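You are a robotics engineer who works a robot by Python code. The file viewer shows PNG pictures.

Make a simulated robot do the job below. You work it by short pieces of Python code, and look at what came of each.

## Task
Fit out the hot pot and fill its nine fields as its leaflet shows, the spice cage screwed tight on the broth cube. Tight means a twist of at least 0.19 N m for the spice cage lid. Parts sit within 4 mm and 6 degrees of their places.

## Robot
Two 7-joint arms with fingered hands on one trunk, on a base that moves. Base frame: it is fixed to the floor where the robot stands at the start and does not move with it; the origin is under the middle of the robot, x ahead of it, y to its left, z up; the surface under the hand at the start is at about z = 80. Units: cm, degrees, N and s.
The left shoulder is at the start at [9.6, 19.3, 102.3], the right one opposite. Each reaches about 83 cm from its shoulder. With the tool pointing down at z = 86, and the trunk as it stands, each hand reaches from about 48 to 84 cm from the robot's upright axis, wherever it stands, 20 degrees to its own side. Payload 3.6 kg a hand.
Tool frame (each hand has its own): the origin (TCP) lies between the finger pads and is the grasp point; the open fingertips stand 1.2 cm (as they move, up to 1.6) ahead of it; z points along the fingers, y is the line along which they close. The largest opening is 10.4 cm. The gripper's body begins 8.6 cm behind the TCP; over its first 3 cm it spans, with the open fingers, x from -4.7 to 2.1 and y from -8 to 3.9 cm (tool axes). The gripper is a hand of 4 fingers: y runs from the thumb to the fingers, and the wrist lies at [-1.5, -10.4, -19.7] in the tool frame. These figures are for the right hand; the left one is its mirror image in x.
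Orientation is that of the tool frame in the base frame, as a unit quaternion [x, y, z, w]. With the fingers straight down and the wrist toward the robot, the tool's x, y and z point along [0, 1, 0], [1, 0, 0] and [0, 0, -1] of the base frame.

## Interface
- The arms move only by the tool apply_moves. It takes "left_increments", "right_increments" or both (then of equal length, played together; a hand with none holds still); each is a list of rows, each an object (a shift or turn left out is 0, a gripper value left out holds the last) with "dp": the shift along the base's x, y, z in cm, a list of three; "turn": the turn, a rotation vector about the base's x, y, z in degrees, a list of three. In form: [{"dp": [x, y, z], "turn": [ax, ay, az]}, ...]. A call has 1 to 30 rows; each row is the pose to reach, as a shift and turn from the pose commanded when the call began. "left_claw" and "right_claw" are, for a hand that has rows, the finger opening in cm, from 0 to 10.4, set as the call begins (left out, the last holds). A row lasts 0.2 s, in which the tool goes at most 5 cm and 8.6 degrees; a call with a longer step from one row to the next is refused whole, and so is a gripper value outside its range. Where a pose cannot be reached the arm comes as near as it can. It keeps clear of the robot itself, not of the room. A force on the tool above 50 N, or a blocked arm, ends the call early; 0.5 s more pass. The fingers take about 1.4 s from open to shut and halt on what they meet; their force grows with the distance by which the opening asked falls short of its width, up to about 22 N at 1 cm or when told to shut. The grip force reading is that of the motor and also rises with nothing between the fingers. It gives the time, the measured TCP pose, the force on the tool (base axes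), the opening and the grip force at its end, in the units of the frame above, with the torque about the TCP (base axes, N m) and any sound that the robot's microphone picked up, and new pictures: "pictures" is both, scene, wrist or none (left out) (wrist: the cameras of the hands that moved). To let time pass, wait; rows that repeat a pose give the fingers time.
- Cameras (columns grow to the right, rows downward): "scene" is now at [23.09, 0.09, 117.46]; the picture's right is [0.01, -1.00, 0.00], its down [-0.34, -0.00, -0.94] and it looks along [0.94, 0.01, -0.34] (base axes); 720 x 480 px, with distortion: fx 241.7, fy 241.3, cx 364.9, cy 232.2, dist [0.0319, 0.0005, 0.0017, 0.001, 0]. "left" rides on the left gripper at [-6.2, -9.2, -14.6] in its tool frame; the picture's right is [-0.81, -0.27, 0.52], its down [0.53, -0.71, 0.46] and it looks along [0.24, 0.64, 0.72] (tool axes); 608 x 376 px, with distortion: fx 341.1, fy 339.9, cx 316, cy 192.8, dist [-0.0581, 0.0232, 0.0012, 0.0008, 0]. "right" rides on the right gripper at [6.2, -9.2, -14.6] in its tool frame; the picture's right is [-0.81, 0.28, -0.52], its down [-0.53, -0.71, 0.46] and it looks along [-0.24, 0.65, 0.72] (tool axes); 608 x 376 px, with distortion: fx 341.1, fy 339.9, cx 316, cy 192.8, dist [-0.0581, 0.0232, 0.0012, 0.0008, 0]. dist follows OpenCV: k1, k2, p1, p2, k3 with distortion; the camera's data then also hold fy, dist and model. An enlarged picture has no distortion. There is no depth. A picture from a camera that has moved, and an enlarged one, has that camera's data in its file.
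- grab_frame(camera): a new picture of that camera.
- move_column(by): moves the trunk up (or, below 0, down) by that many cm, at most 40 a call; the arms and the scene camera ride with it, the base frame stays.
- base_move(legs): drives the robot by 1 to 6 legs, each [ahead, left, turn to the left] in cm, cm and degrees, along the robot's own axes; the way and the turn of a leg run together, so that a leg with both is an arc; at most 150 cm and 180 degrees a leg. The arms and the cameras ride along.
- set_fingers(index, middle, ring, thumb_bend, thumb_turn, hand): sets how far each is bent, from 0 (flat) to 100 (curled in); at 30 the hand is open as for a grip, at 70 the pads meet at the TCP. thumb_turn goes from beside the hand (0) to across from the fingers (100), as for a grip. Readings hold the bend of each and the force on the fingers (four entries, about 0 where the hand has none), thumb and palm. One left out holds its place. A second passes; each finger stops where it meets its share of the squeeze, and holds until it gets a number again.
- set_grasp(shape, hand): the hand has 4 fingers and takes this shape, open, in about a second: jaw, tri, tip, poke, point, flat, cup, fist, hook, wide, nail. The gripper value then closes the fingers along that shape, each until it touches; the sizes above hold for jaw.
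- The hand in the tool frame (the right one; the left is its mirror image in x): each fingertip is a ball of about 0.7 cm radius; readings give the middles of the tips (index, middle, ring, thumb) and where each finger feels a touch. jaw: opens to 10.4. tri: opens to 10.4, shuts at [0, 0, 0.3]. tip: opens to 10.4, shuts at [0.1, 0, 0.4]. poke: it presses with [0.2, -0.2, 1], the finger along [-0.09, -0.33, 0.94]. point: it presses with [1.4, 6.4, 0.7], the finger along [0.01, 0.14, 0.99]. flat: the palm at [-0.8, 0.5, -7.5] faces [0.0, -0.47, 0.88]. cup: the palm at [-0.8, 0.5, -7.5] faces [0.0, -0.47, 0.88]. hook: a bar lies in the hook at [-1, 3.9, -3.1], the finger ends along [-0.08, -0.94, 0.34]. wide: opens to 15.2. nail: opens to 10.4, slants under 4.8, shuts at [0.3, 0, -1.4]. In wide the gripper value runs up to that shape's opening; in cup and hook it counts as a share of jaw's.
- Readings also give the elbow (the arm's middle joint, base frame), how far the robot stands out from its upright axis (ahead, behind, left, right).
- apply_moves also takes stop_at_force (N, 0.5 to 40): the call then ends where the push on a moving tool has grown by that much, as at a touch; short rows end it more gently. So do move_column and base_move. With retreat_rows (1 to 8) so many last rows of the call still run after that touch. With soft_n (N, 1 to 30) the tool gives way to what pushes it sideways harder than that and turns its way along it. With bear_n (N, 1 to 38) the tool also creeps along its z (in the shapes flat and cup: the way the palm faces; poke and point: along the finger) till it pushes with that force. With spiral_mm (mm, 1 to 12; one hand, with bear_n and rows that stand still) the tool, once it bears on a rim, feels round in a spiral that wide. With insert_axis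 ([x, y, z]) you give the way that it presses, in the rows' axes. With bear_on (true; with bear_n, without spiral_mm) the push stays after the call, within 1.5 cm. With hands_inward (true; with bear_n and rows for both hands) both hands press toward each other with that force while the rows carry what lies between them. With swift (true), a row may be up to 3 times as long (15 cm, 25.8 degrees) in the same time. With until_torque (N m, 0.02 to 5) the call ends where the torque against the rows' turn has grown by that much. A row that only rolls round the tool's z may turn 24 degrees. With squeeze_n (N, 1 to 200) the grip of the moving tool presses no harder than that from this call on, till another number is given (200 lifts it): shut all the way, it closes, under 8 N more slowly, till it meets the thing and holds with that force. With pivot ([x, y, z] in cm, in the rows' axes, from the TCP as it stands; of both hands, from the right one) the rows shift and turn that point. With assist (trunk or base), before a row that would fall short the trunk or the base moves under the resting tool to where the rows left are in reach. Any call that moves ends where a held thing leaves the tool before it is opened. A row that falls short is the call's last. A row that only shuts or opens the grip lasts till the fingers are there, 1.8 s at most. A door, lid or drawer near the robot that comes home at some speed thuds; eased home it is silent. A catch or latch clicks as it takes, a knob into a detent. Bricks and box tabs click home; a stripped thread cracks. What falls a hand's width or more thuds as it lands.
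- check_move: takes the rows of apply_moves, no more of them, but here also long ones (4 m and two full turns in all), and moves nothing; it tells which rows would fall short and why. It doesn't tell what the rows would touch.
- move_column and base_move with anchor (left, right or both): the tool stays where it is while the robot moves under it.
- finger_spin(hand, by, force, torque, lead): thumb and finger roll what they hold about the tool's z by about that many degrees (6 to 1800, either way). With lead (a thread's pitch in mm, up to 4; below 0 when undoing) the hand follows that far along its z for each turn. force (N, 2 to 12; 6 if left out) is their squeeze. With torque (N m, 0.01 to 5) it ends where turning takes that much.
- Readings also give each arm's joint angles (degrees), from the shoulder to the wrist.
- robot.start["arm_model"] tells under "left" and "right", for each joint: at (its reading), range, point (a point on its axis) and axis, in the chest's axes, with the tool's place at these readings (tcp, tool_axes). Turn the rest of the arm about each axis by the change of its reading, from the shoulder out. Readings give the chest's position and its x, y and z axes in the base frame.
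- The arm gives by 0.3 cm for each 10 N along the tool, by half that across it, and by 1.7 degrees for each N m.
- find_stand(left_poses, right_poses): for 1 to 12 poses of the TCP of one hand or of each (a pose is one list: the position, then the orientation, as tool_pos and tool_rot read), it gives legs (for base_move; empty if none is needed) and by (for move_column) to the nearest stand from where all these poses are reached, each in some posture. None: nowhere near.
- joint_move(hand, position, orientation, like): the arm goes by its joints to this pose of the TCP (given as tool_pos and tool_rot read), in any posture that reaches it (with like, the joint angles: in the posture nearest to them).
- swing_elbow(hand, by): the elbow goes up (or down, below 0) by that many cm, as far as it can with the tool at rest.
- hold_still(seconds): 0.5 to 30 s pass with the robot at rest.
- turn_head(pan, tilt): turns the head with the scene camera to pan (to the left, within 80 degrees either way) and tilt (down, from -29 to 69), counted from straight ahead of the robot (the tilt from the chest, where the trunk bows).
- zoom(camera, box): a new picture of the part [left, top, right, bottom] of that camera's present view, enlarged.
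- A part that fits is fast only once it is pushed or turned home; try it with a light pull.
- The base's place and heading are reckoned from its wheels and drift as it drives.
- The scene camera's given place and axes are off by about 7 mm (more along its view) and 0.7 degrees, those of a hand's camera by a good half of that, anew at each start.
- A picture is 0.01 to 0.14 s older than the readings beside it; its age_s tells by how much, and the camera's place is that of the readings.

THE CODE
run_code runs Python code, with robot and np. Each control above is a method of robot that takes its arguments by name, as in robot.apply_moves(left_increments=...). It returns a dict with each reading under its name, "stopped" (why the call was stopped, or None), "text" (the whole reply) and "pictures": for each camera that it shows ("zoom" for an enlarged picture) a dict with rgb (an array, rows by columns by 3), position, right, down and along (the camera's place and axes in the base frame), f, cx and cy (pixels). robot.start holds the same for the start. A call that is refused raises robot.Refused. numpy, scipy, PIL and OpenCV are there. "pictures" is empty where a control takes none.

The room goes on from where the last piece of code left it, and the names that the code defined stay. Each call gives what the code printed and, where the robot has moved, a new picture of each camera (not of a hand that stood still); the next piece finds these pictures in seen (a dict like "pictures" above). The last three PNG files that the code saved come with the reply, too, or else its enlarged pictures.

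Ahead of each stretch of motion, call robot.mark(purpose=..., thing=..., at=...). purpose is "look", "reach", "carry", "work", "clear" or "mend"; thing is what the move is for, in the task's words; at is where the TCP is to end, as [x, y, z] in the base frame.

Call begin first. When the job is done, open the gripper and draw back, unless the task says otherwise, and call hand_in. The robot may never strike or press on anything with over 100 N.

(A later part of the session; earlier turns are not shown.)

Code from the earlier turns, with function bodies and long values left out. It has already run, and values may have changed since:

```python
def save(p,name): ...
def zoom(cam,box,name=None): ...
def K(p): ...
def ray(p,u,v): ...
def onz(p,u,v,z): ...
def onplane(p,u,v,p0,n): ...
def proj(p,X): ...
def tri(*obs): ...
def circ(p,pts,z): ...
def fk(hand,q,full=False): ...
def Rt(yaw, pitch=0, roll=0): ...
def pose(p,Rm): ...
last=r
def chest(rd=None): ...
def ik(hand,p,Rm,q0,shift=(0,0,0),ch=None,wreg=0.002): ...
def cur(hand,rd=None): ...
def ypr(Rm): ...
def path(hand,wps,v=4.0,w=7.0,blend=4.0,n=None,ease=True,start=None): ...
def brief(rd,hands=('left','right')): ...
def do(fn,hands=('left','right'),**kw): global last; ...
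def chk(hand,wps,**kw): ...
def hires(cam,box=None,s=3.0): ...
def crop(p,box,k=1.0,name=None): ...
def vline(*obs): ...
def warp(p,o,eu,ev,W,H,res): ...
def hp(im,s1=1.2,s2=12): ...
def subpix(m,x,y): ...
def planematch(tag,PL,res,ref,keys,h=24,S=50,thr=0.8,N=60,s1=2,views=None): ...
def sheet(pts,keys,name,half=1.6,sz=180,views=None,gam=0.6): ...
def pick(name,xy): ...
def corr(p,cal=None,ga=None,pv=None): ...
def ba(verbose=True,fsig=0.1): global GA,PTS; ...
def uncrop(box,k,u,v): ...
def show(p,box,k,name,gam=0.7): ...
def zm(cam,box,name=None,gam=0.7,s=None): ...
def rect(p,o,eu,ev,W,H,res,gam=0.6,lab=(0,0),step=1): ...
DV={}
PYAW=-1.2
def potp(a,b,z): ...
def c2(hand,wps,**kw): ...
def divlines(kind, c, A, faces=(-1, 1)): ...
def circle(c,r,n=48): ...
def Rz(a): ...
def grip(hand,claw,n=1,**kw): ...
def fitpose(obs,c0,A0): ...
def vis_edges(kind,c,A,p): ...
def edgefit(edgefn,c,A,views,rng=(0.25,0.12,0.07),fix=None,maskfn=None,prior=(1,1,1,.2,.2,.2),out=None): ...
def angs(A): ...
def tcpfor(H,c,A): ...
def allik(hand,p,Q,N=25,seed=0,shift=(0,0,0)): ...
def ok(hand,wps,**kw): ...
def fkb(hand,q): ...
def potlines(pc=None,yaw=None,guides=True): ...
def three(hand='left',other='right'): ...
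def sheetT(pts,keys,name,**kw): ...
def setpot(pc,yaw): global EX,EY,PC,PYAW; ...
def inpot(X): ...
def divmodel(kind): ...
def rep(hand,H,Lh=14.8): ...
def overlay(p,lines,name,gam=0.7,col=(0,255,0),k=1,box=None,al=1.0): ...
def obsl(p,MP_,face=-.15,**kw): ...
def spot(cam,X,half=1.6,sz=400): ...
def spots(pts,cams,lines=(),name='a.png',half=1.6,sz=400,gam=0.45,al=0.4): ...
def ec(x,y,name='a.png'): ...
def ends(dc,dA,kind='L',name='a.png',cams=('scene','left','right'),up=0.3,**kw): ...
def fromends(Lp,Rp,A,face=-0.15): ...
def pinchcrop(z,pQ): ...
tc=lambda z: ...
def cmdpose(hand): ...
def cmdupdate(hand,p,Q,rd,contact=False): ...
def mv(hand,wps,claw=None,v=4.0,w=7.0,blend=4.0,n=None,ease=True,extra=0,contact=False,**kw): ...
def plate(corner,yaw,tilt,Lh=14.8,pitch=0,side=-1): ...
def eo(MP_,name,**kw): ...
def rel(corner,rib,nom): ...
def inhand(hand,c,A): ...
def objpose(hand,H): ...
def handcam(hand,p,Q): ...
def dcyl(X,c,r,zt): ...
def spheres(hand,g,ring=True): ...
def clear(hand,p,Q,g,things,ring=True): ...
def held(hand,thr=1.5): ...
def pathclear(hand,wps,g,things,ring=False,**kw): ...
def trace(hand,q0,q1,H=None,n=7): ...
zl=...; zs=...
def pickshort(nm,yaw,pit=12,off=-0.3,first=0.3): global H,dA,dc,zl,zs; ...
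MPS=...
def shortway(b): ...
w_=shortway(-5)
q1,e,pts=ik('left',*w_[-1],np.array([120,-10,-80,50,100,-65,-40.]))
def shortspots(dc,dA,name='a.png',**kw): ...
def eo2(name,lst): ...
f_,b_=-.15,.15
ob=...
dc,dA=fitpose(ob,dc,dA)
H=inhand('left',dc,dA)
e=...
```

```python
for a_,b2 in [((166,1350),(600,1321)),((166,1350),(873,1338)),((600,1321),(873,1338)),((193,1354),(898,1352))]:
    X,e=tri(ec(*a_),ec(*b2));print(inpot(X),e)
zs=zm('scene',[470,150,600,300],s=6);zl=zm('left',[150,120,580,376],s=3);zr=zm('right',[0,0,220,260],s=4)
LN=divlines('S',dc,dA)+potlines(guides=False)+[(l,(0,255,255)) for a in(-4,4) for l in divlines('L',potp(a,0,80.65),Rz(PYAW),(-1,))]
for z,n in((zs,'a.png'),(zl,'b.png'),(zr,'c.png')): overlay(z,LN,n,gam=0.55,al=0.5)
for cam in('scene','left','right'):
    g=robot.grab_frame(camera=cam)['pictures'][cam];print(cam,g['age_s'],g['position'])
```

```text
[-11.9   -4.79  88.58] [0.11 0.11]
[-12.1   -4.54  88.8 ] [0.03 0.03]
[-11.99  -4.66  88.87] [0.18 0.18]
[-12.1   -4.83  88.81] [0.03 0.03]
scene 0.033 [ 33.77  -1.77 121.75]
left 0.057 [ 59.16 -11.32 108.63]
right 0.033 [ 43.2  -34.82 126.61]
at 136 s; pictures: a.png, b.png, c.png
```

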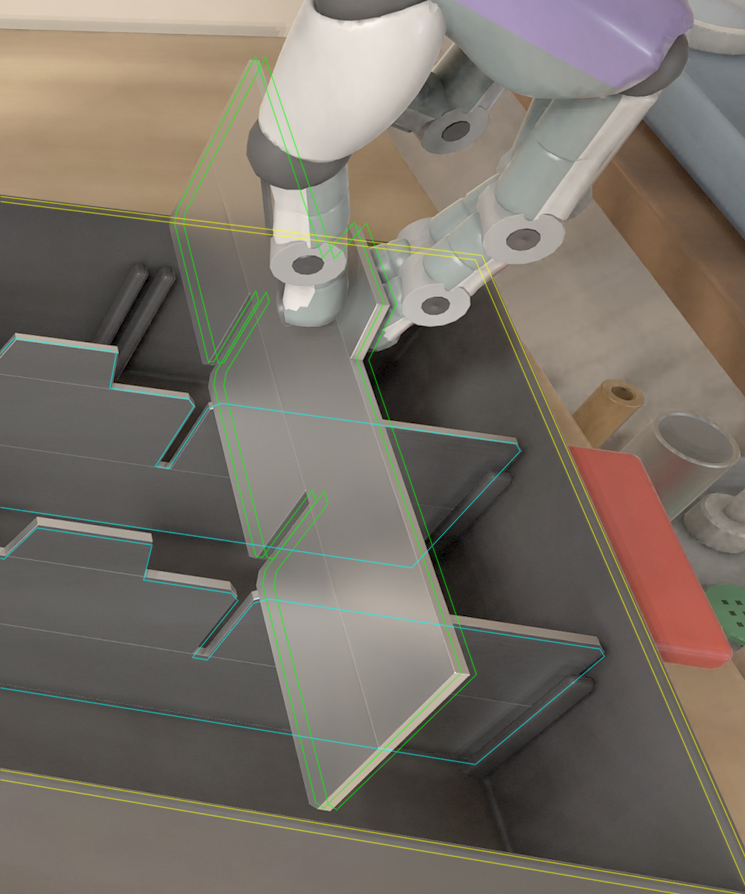

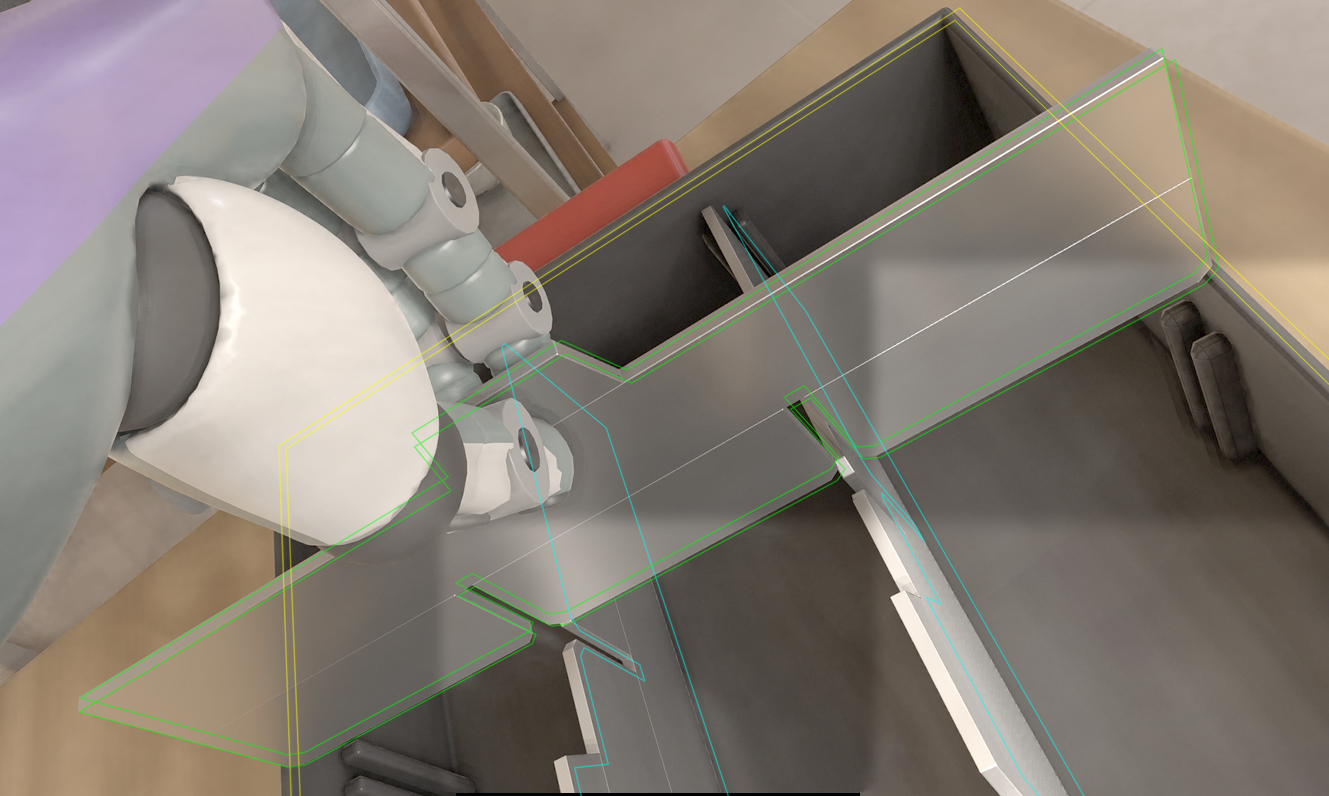

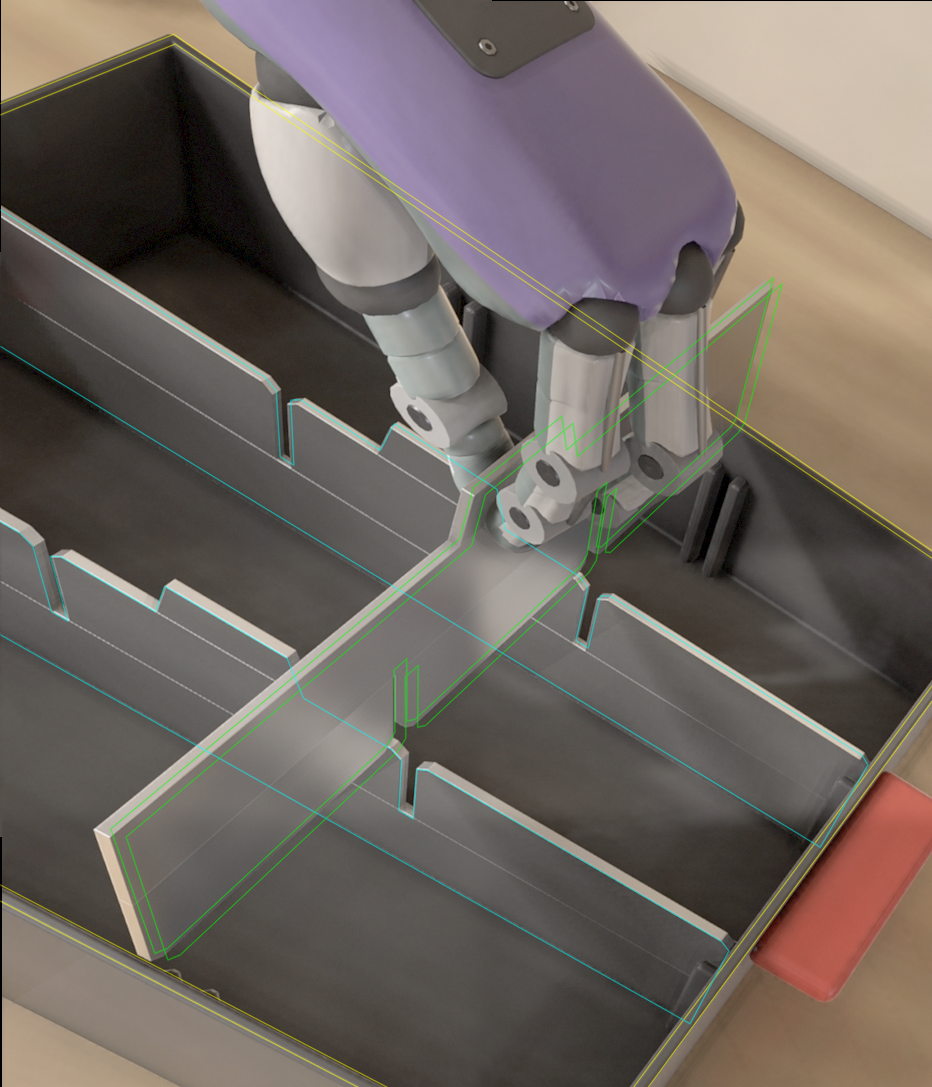

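```python
ob2=[o for i,o in enumerate(ob) if i<12 or i>21]+[(zs,(f_,-11.8,6.6),np.array([456,674.])),(zs,(b_,-11.8,6.6),np.array([469,673.])),(zs,(f_,11.8,6.6),np.array([249,60.])),(zs,(f_,-2,6.6),np.array([351,358.])),(zr,(f_,-11.8,6.6),np.array([94,831.])),(zr,(b_,-11.8,6.6),np.array([108,835.])),(zr,(b_,11.8,6.6),np.array([774,285.]))]
dc,dA=fitpose(ob2,dc,dA);H=inhand('left',dc,dA);rep('left',H,11.8)
print(np.round([np.linalg.norm(proj(p,dc+dA@np.array(m))[0]-uv)/p['f']*1000 for p,m,uv in ob2],1))
for n,o in dict(farL=[(48,361),(857,311)],farR=[(130,372),(925,360)],slotFarR=[(159,680),(937,682)],slotNearR=[(148,1033),(958,1037)]).items():
    X,e=tri(*[ec(*q) for q in o]);print(n,inpot(X),e)
```

```text
res 3.4
part: mid [-0.3  -4.64 88.49] ang [-90.98  -1.44   0.05] ends [11.5  -4.59 88.5 ] [-12.1   -4.69  88.48]
[0.9 0.2 0.8 0.4 0.4 1.  0.9 1.3 1.4 1.  1.  1.2 1.2 0.8 1.7 1.8 1.2 0.5 2.2 1.5 1.3 3.4 0.9 1.7]
farL [11.47 -4.42 85.97] [0. 0.]
farR [11.42 -5.36 85.98] [0.01 0.01]
slotFarR [ 3.67 -5.27 87.04] [0.06 0.06]
slotNearR [-4.11 -5.23 87.03] [0.07 0.07]
at 136 s; pictures: none, as the robot has not moved
```

```python
import inspect
c,A=rep('left',H,11.8)
robot.mark(purpose='carry',thing='short divider',at=list(tcpfor(H,potp(0,-5,80.6),Rz(PYAW-90))[0]))
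w=[tcpfor(H,potp(0,-5,88.4),Rz(PYAW-90))]
print(ypr(w[0][1]),w[0][0],ok('left',w))
mv('left',w,v=0.25,w=1.0,extra=1)
dc,dA=rep('left',H,11.8)
spots([dc+dA@np.r_[0,m] for m in((11.6,0),(4,0),(-4,0),(-11.6,0))],('scene','right'),divlines('S',dc,dA)+potlines(),'a.png',half=2.0,sz=420)
```

```text
part: mid [-0.3  -4.64 88.49] ang [-90.98  -1.44   0.05] ends [11.5  -4.59 88.5 ] [-12.1   -4.69  88.48]
[-90.99  -5.99   0.6 ] [ 65.74 -23.13  95.35] OK
t 137.4 stopped: None
left [ 65.67 -23.05  95.26] ypr [-90.73  -5.95   0.84] F [0.3, -0.1, -0.8] T [0.02, -0.02, -0.02] gap 0.01 grip 14.5 ff [6.6, 6.4, 0.1, 0.0, 12.8, 0.0] q [117.   3. -77.  73.  97. -61. -25.] elb [54.02, 14.76, 108.97]
  > left_touch: [[-0.83, 0.26, 0.28], [0.91, 0.1, 0.25], -, [0.02, -0.06, 0.36]]
  > left joints allow a turn about the tool's z of: [40.0, -120.0]
  err [-0.07  0.08 -0.09] [ 0.04 -0.24  0.29]
part: mid [-0.01 -4.98 88.38] ang [-91.15   0.01   0.05] ends [11.79 -4.97 88.39] [-11.81  -4.99  88.37]
at 137 s; pictures: scene, left, a.png
```

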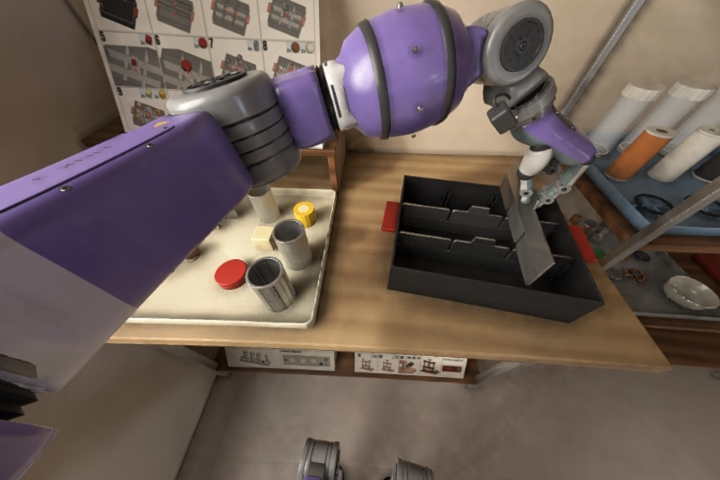

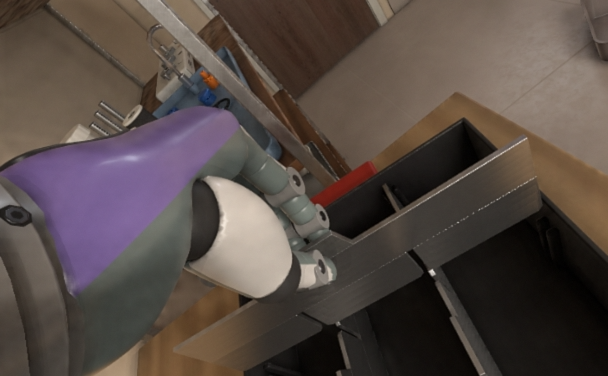

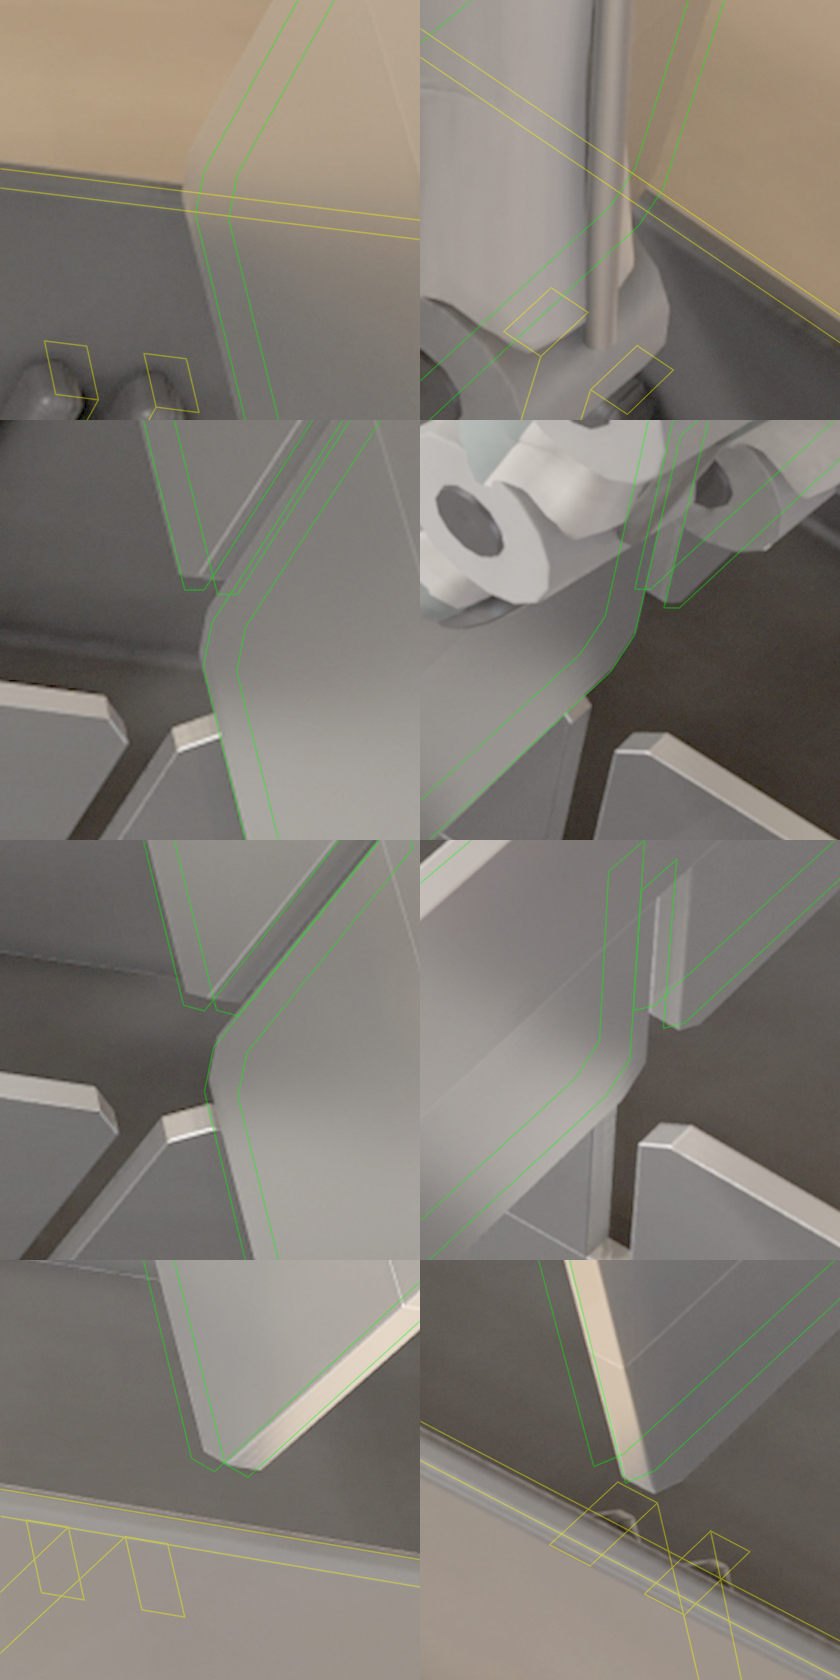

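```python
for nm,a_,b_ in [('near +b',(226,1463),(625,1476)),('near -b',(258,1470),(653,1492)),('model near -b',(248,1477),(626,1483)),('model +b',(214,1471),(594,1466))]:
    X,e=tri(ec(*a_),ec(*b_))[:2];print(nm,inpot(X),e)
# long divider slots
for nm,a_,b_ in [('farL slot +b side top near',(105,712),(570,718)),('nearL slot -b side',(163,1118),(640,1143)),('farL slot -b side',(173,731),(617,752))]:
    X,e=tri(ec(*a_),ec(*b_))[:2];print(nm,inpot(X),e)
print(MPS)
```

```text
near +b [-11.69  -5.04  88.57] [0.05 0.05]
near -b [-11.7   -5.32  88.58] [0.04 0.04]
model near -b [-11.81  -5.15  88.67] [0. 0.]
model +b [-11.81  -4.85  88.67] [0. 0.]
farL slot +b side top near [ 3.92 -4.64 86.98] [0.19 0.19]
nearL slot -b side [-4.02 -5.18 87.08] [0.15 0.15]
farL slot -b side [ 3.78 -5.21 87.04] [0.14 0.14]
{'TR': (-11.8, 6.6), 'MR': (-11.8, 3.35), 'BRc': (-11.8, 0.3), 'BR': (-11.5, 0), 'SR': (-4, 3.35), 'SL': (4, 3.35), 'ML': (11.8, 3.35), 'TL': (11.8, 6.6), 'BLc': (11.8, 0.3), 'BL': (11.5, 0), 'tabR': (-2, 6.6), 'tabRT': (-1.6, 8.2), 'tabL': (2, 6.6), 'tabLT': (1.6, 8.2)}
at 137 s; pictures: none, as the robot has not moved
```

```python
H=inhand('left',potp(0.1,-5.03,88.29),Rz(0.73)@dA)
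A0=Rz(PYAW-90)
mv('left',[tcpfor(H,potp(0,-4.96,88.2),A0),tcpfor(H,potp(0,-4.96,86.5),A0)],v=0.3,w=0.7,blend=0.05,stop_at_force=3)
dc,dA=rep('left',H,11.8)
spots([dc+dA@np.r_[0,m] for m in((11.6,0),(4,0.5),(-4,0.5),(-11.6,1))],('scene','right'),divlines('S',dc,dA)+potlines(),'a.png',half=2.0,sz=420)
```

```text
t 139.5 stopped: None
left [ 65.63 -22.92  93.51] ypr [-91.63  -6.07   0.43] F [0.6, -0.8, -1.5] T [0.02, 0.02, -0.01] gap 0.01 grip 14.1 ff [6.3, 6.1, 0.1, 0.0, 12.4, 0.0] q [114.   3. -77.  72.  97. -60. -27.] elb [53.96, 14.83, 107.73]
  > left_touch: [[-0.78, 0.24, 0.31], [0.91, 0.21, 0.33], -, [0.15, -0.08, 0.39]]
  > left joints allow a turn about the tool's z of: [40.0, -130.0]
  err [-0.    0.13 -0.03] [-0.07  0.17  0.07]
part: mid [-0.01 -4.94 86.49] ang [-91.2   -0.02  -0.03] ends [11.79 -4.93 86.49] [-11.81  -4.94  86.5 ]
at 140 s; pictures: scene, left, a.png
```

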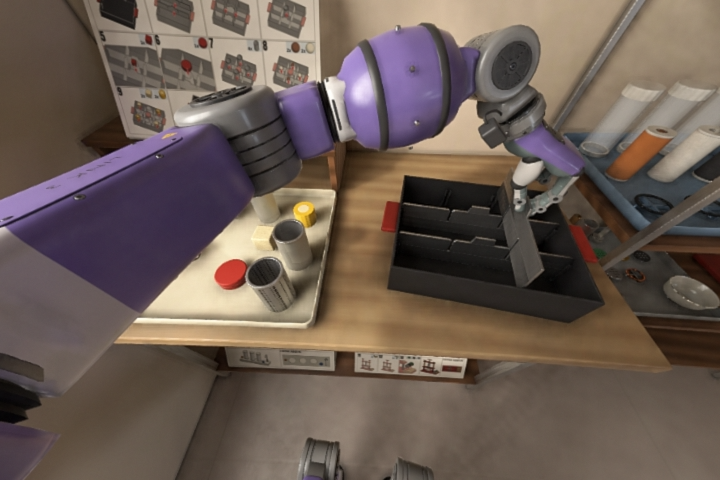

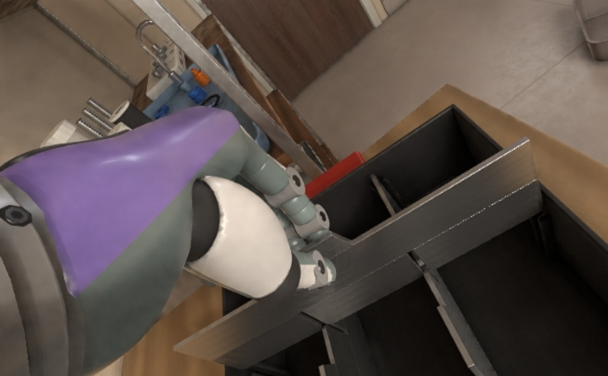

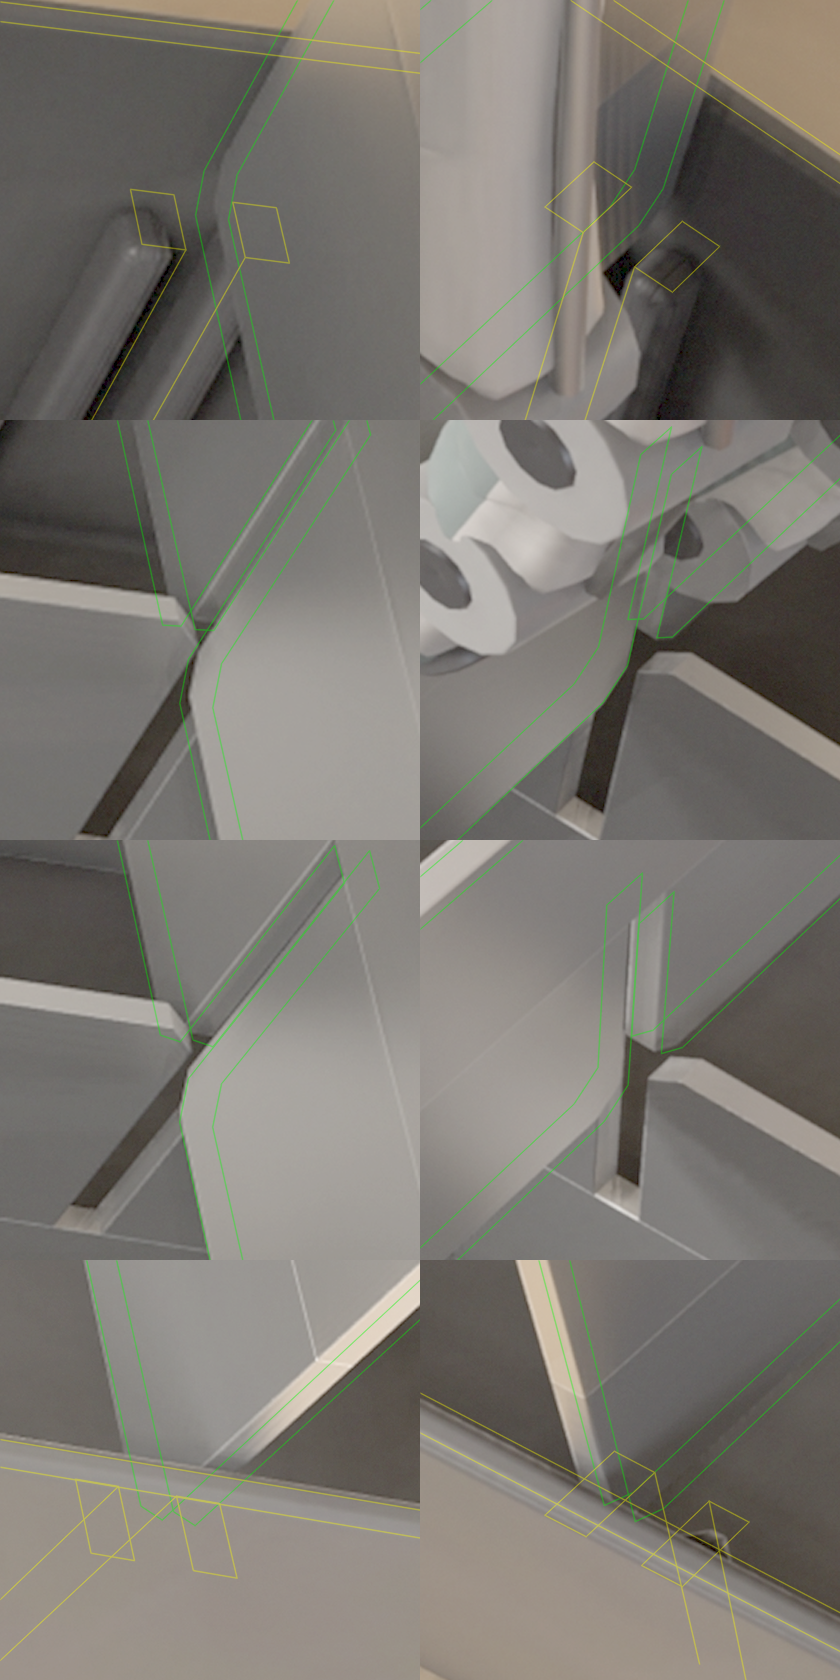

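```python
H=inhand('left',potp(0.06,-4.99,86.49),Rz(-0.5)@dA)
mv('left',[tcpfor(H,potp(0,-4.96,86.45),A0),tcpfor(H,potp(0,-4.96,84.6),A0)],v=0.3,w=0.5,blend=0.05,stop_at_force=3)
dc,dA=rep('left',H,11.8)
spots([dc+dA@np.r_[0,m] for m in((11.6,1.5),(4,2.5),(-4,2.5),(-11.6,3))],('scene','right'),divlines('S',dc,dA)+potlines(),'a.png',half=2.0,sz=420)
```

```text
t 141.7 stopped: None
left [ 65.6  -22.98  91.61] ypr [-91.63  -6.07   0.43] F [-0.1, 0.8, -0.9] T [0.01, -0.01, -0.01] gap 0.01 grip 14.0 ff [6.2, 6.1, 0.0, 0.1, 12.6, 0.1] q [112.   3. -78.  72.  96. -59. -28.] elb [53.91, 14.73, 106.58]
  > left_touch: [[-0.81, 0.18, 0.34], [0.93, 0.19, 0.32], -, [0.07, -0.1, 0.39]]
  > left joints allow a turn about the tool's z of: [40.0, -130.0]
  err [ 0.03  0.01 -0.03] [-0.08  0.17 -0.43]
part: mid [ 0.   -4.96 84.59] ang [-91.3   -0.02  -0.03] ends [11.8  -4.98 84.59] [-11.8   -4.94  84.6 ]
at 142 s; pictures: scene, left, a.png
```

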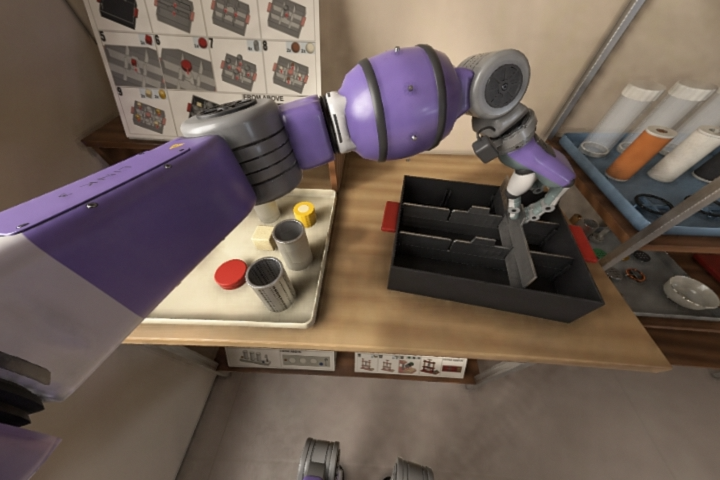

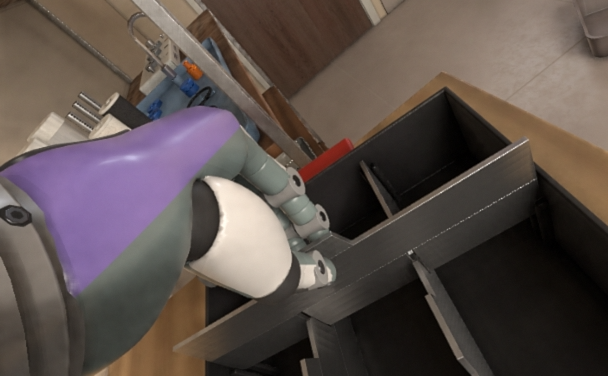

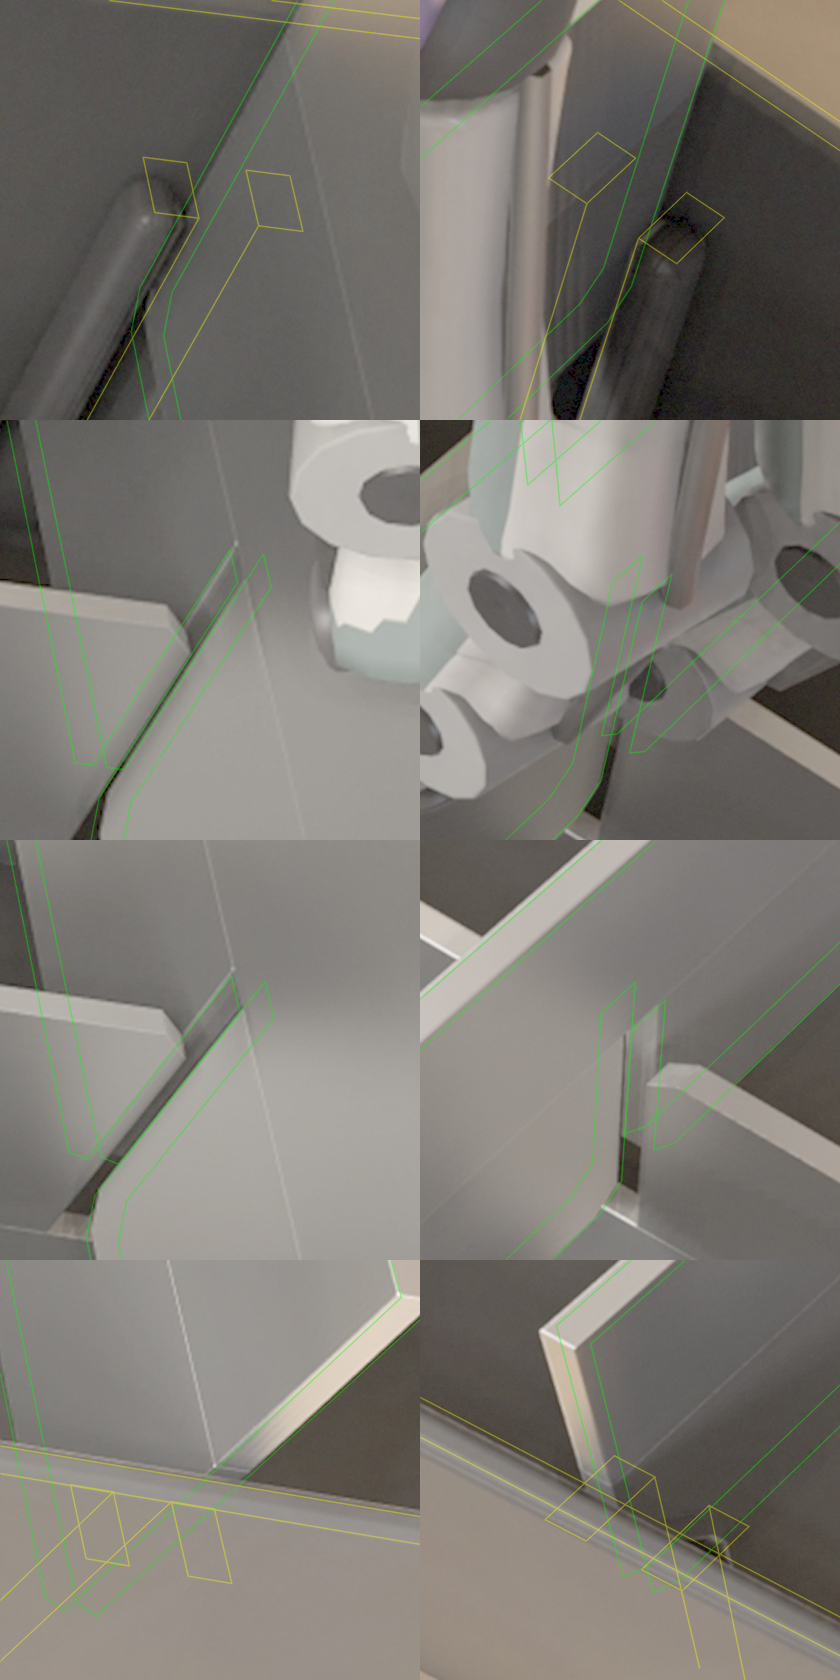

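```python
mv('left',[tcpfor(H,potp(0,-4.96,80.4),A0)],v=0.5,w=0.5,stop_at_force=3.5,contact=True)
dc,dA=rep('left',H,11.8)
cc=potp(0,-5,80.63)
spots([cc+A0@np.r_[0,m] for m in((11.6,6.6),(4,6.6),(-4,6.6),(-11.6,6.6))],('scene','right'),divlines('S',cc,A0)+potlines(),'a.png',half=2.0,sz=380)
```

```text
t 144.3 stopped: None
left [ 65.54 -23.09  87.6 ] ypr [-91.29  -5.84   0.64] F [-0.5, -0.9, 1.9] T [-0.02, 0.03, -0.01] gap 0.01 grip 14.0 ff [6.6, 6.3, 0.1, 0.0, 12.8, 0.0] q [108.   3. -79.  72.  93. -56. -29.] elb [53.66, 14.62, 104.35]
  > left_touch: [[-0.77, 0.24, 0.36], [0.91, 0.24, 0.31], -, [0.07, -0.09, 0.27]]
  > left joints allow a turn about the tool's z of: [40.0, -130.0]
  err [-0.03 -0.1   0.16] [ 0.16 -0.05 -0.07]
part: mid [ 0.   -4.96 80.4 ] ang [-91.21   0.     0.  ] ends [11.8  -4.96 80.4 ] [-11.8   -4.96  80.4 ]
at 144 s; pictures: scene, left, a.png
```

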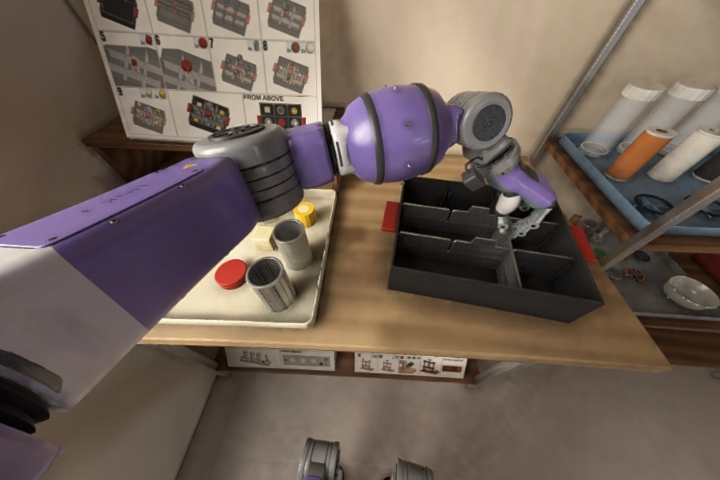

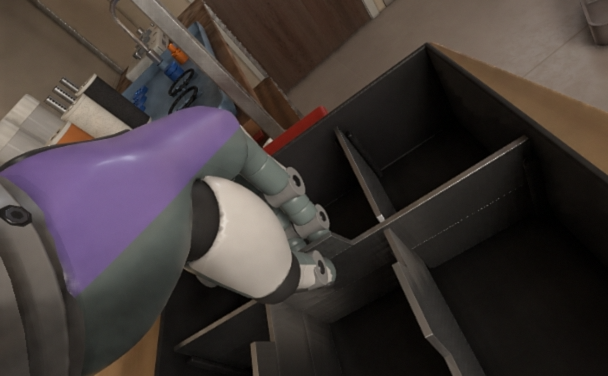

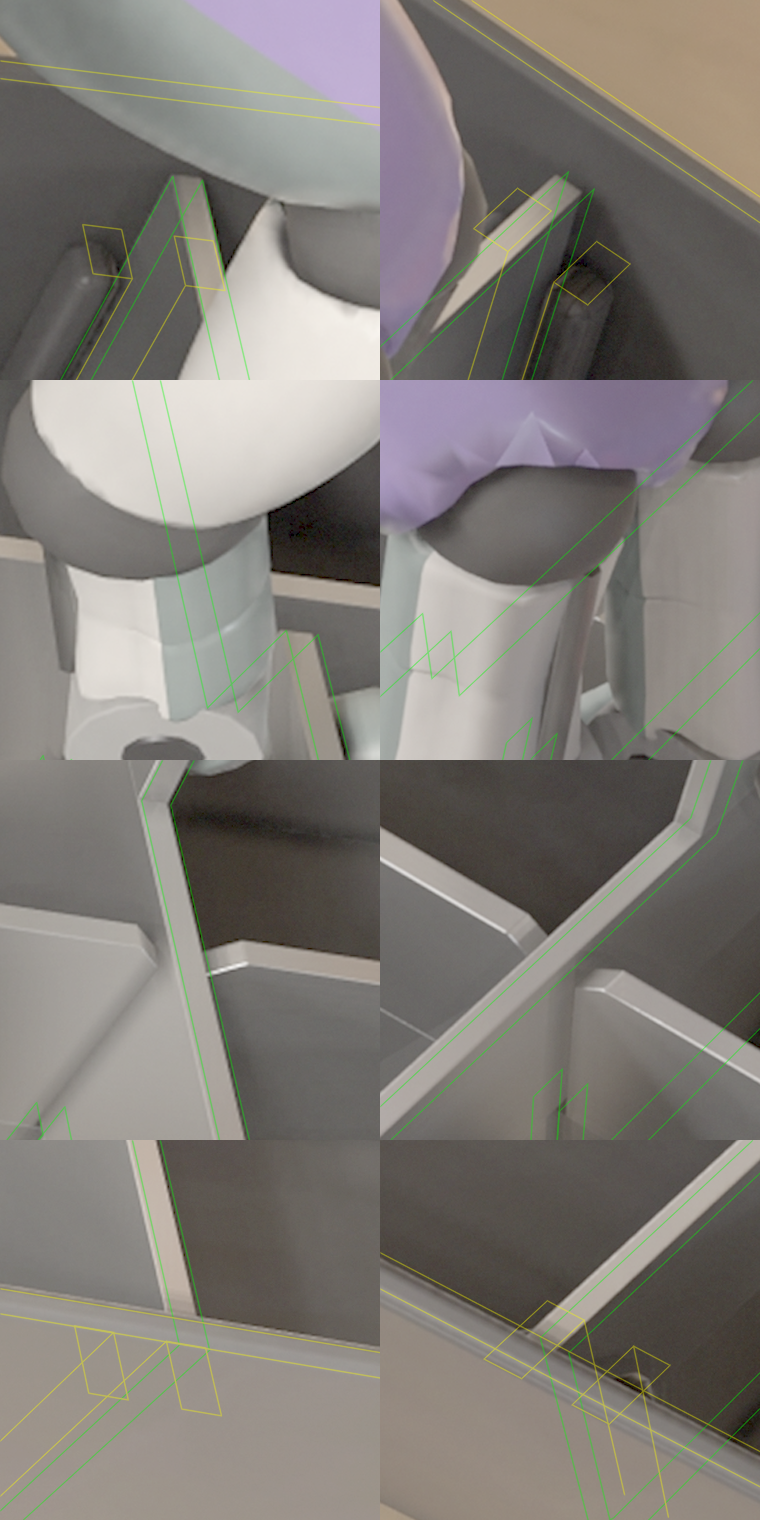

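```python
print(DV)
c=DV['S2'][0];yaw=7.1
n_=Rz(yaw)[:,0];u_=Rz(yaw)[:,1]
g2=np.array([c[0],c[1],87.65])-0.3*n_+0.05*u_
p0=cmdpose('left')[0]
w=[(p0+[0,0,6],None),([63,15,98],Rt(-40,4)),(g2+[0,-1,7],Rt(yaw,12)),(g2+[0,0,3.55],None)]
print(ok('left',w))
robot.mark(purpose='clear',thing='short divider',at=list(p0+[0,0,6]))
grip('left',1.3,1)
mv('left',[(p0+[0,0,3],None)],v=1.2,ease=False)
robot.mark(purpose='reach',thing='short divider',at=list(g2))
mv('left',w,claw=0.9)
print(last['left_fingertips'])
cS2=np.array([c[0],c[1],80.47])
spots([cS2+[0,0,8]],('scene','left'),divlines('S',cS2,Rz(yaw)),'a.png',half=4,sz=600)
```

```text
{'L1': (array([41.36, 37.19, 87.07]), array([ 0.15, -0.99,  0.  ])), 'L2': (array([58.76, 44.54, 87.07]), array([ 0.12, -0.99,  0.  ])), 'S1': (array([60.85, 44.65, 87.07]), array([ 0.13, -0.99,  0.  ])), 'S2': (array([63.78, 44.99, 87.07]), array([ 0.12, -0.99,  0.  ]))}
OK
t 145.7 stopped: None
left [ 65.57 -22.94  87.45] ypr [-91.29  -5.84   0.52] F [0.7, 0.1, -0.5] T [0.03, -0.03, -0.04] gap 1.39 grip 0.1 ff [0.0, 0.0, 0.1, 0.0, 0.1, 0.0] q [108.   3. -79.  72.  93. -56. -29.] elb [53.43, 14.67, 104.24]
  > left_mean force: [-0.01, -0.1, 0.88]
  > right_mean force: [-0.09, 0.02, -0.03]
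  > left joints allow a turn about the tool's z of: [40.0, -130.0]
t 146.8 stopped: None
left [ 65.59 -22.84  90.42] ypr [-91.29  -5.84   0.52] F [0.0, 0.2, -0.2] T [0.01, 0.01, 0.03] gap 1.4 grip 0.0 ff [0.0, 0.1, 0.1, 0.1, 0.0, 0.0] q [111.   3. -78.  73.  95. -58. -28.] elb [53.51, 14.95, 106.18]
  > left joints allow a turn about the tool's z of: [40.0, -130.0]
  err [ 0.02  0.15 -0.02] [ 0.16  0.07 -0.07]
t 151.4 stopped: None
left [63.64 45.02 91.17] ypr [  7.17 -11.95  -0.02] F [-0.8, 0.0, 0.8] T [0.02, -0.01, -0.01] gap 1.01 grip 0.1 ff [0.0, 0.0, 0.0, 0.0, 0.1, 0.0] q [105. 100. -80. 111.  67. -37.  31.] elb [20.43, 47.27, 112.28]
  > left joints allow a turn about the tool's z of: [180.0, -150.0]
  err [ 0.16  0.02 -0.03] [-0.02  0.04  0.07]
[[-0.89, 1.16, 0.3], [0.87, 1.17, 0.44], [2.45, -0.73, -5.53], [-0.03, -1.24, 0.33]]
at 151 s; pictures: scene, left, a.png
```

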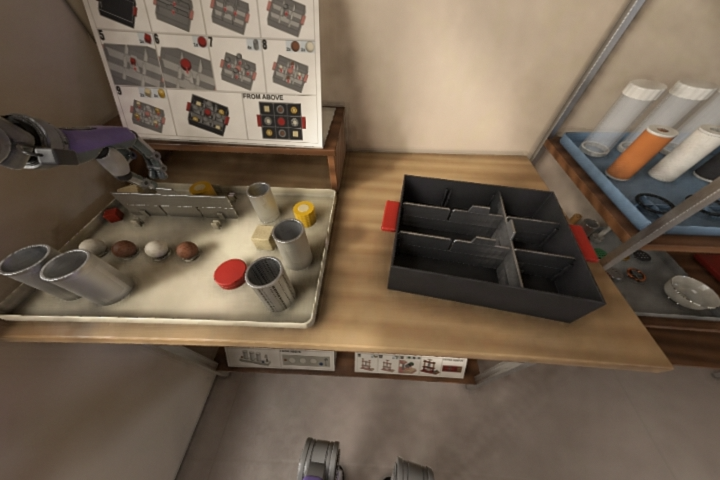

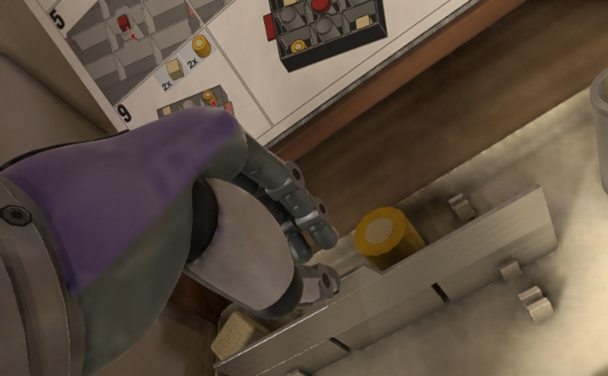

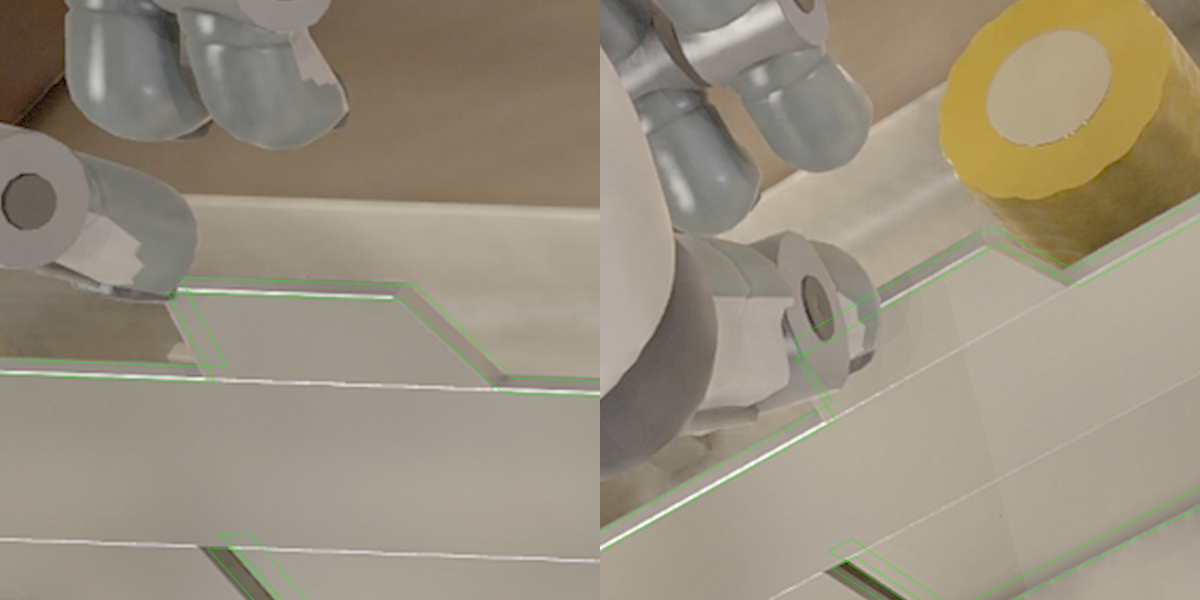

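```python
pickshort('S2',7.1)
```

```text
t 153.4 stopped: None
left [63.55 45.01 87.68] ypr [  7.17 -11.88   0.07] F [-0.7, 0.4, -0.2] T [-0.02, 0.01, 0.01] gap 1.01 grip 0.1 ff [0.0, 0.0, 0.1, 0.1, 0.0, 0.0] q [102.  99. -84. 110.  61. -31.  36.] elb [21.38, 47.03, 112.09]
  > left joints allow a turn about the tool's z of: [0.0, -150.0]
  err [0.07 0.01 0.03] [0.05 0.13 0.08]
t 154.5 stopped: None
left [63.46 44.93 87.63] ypr [  7.16 -11.8    0.16] F [-0.3, -0.1, 0.1] T [0.02, 0.02, 0.01] gap 0.27 grip 14.2 ff [5.5, 5.5, 0.0, 0.0, 11.0, 0.1] q [102.  99. -84. 110.  60. -31.  37.] elb [21.38, 47.03, 112.09]
  > left_mean force: [-0.05, 0.04, 0.05]
  > left_touch: [[-0.77, 0.02, 0.29], [0.9, 0.1, 0.24], -, [-0.06, -0.14, 0.26]]
  > right_mean force: [-0.06, 0.03, -0.39]
  > left joints allow a turn about the tool's z of: [0.0, -150.0]
[[-0.84, 0.58, 0.3], [0.94, 0.59, 0.24], [2.52, -0.64, -5.91], [0.08, -0.7, 0.21]]
t 157.0 stopped: None
left [62.95 44.09 99.18] ypr [ 7.33 -7.95 -0.18] F [-0.8, 0.0, -1.1] T [0.03, 0.02, -0.01] gap 0.21 grip 13.9 ff [6.4, 5.0, 0.0, 0.1, 11.3, 0.0] q [115.  98. -73. 110.  78. -57.  24.] elb [21.27, 47.68, 112.19]
  > left_touch: [[-0.75, 0.14, 0.32], [0.91, 0.16, 0.31], -, [-0.01, -0.11, 0.28]]
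  > left joints allow a turn about the tool's z of: [170.0, -160.0]
  err [-0.04  0.09  0.02] [-0.19  0.03  0.2 ]
[[-0.78, 0.5, 0.42], [0.94, 0.59, 0.24], [2.59, -0.4, -6.57], [0.08, -0.7, 0.21]]
at 157 s; pictures: scene, left, a.png, b.png
```

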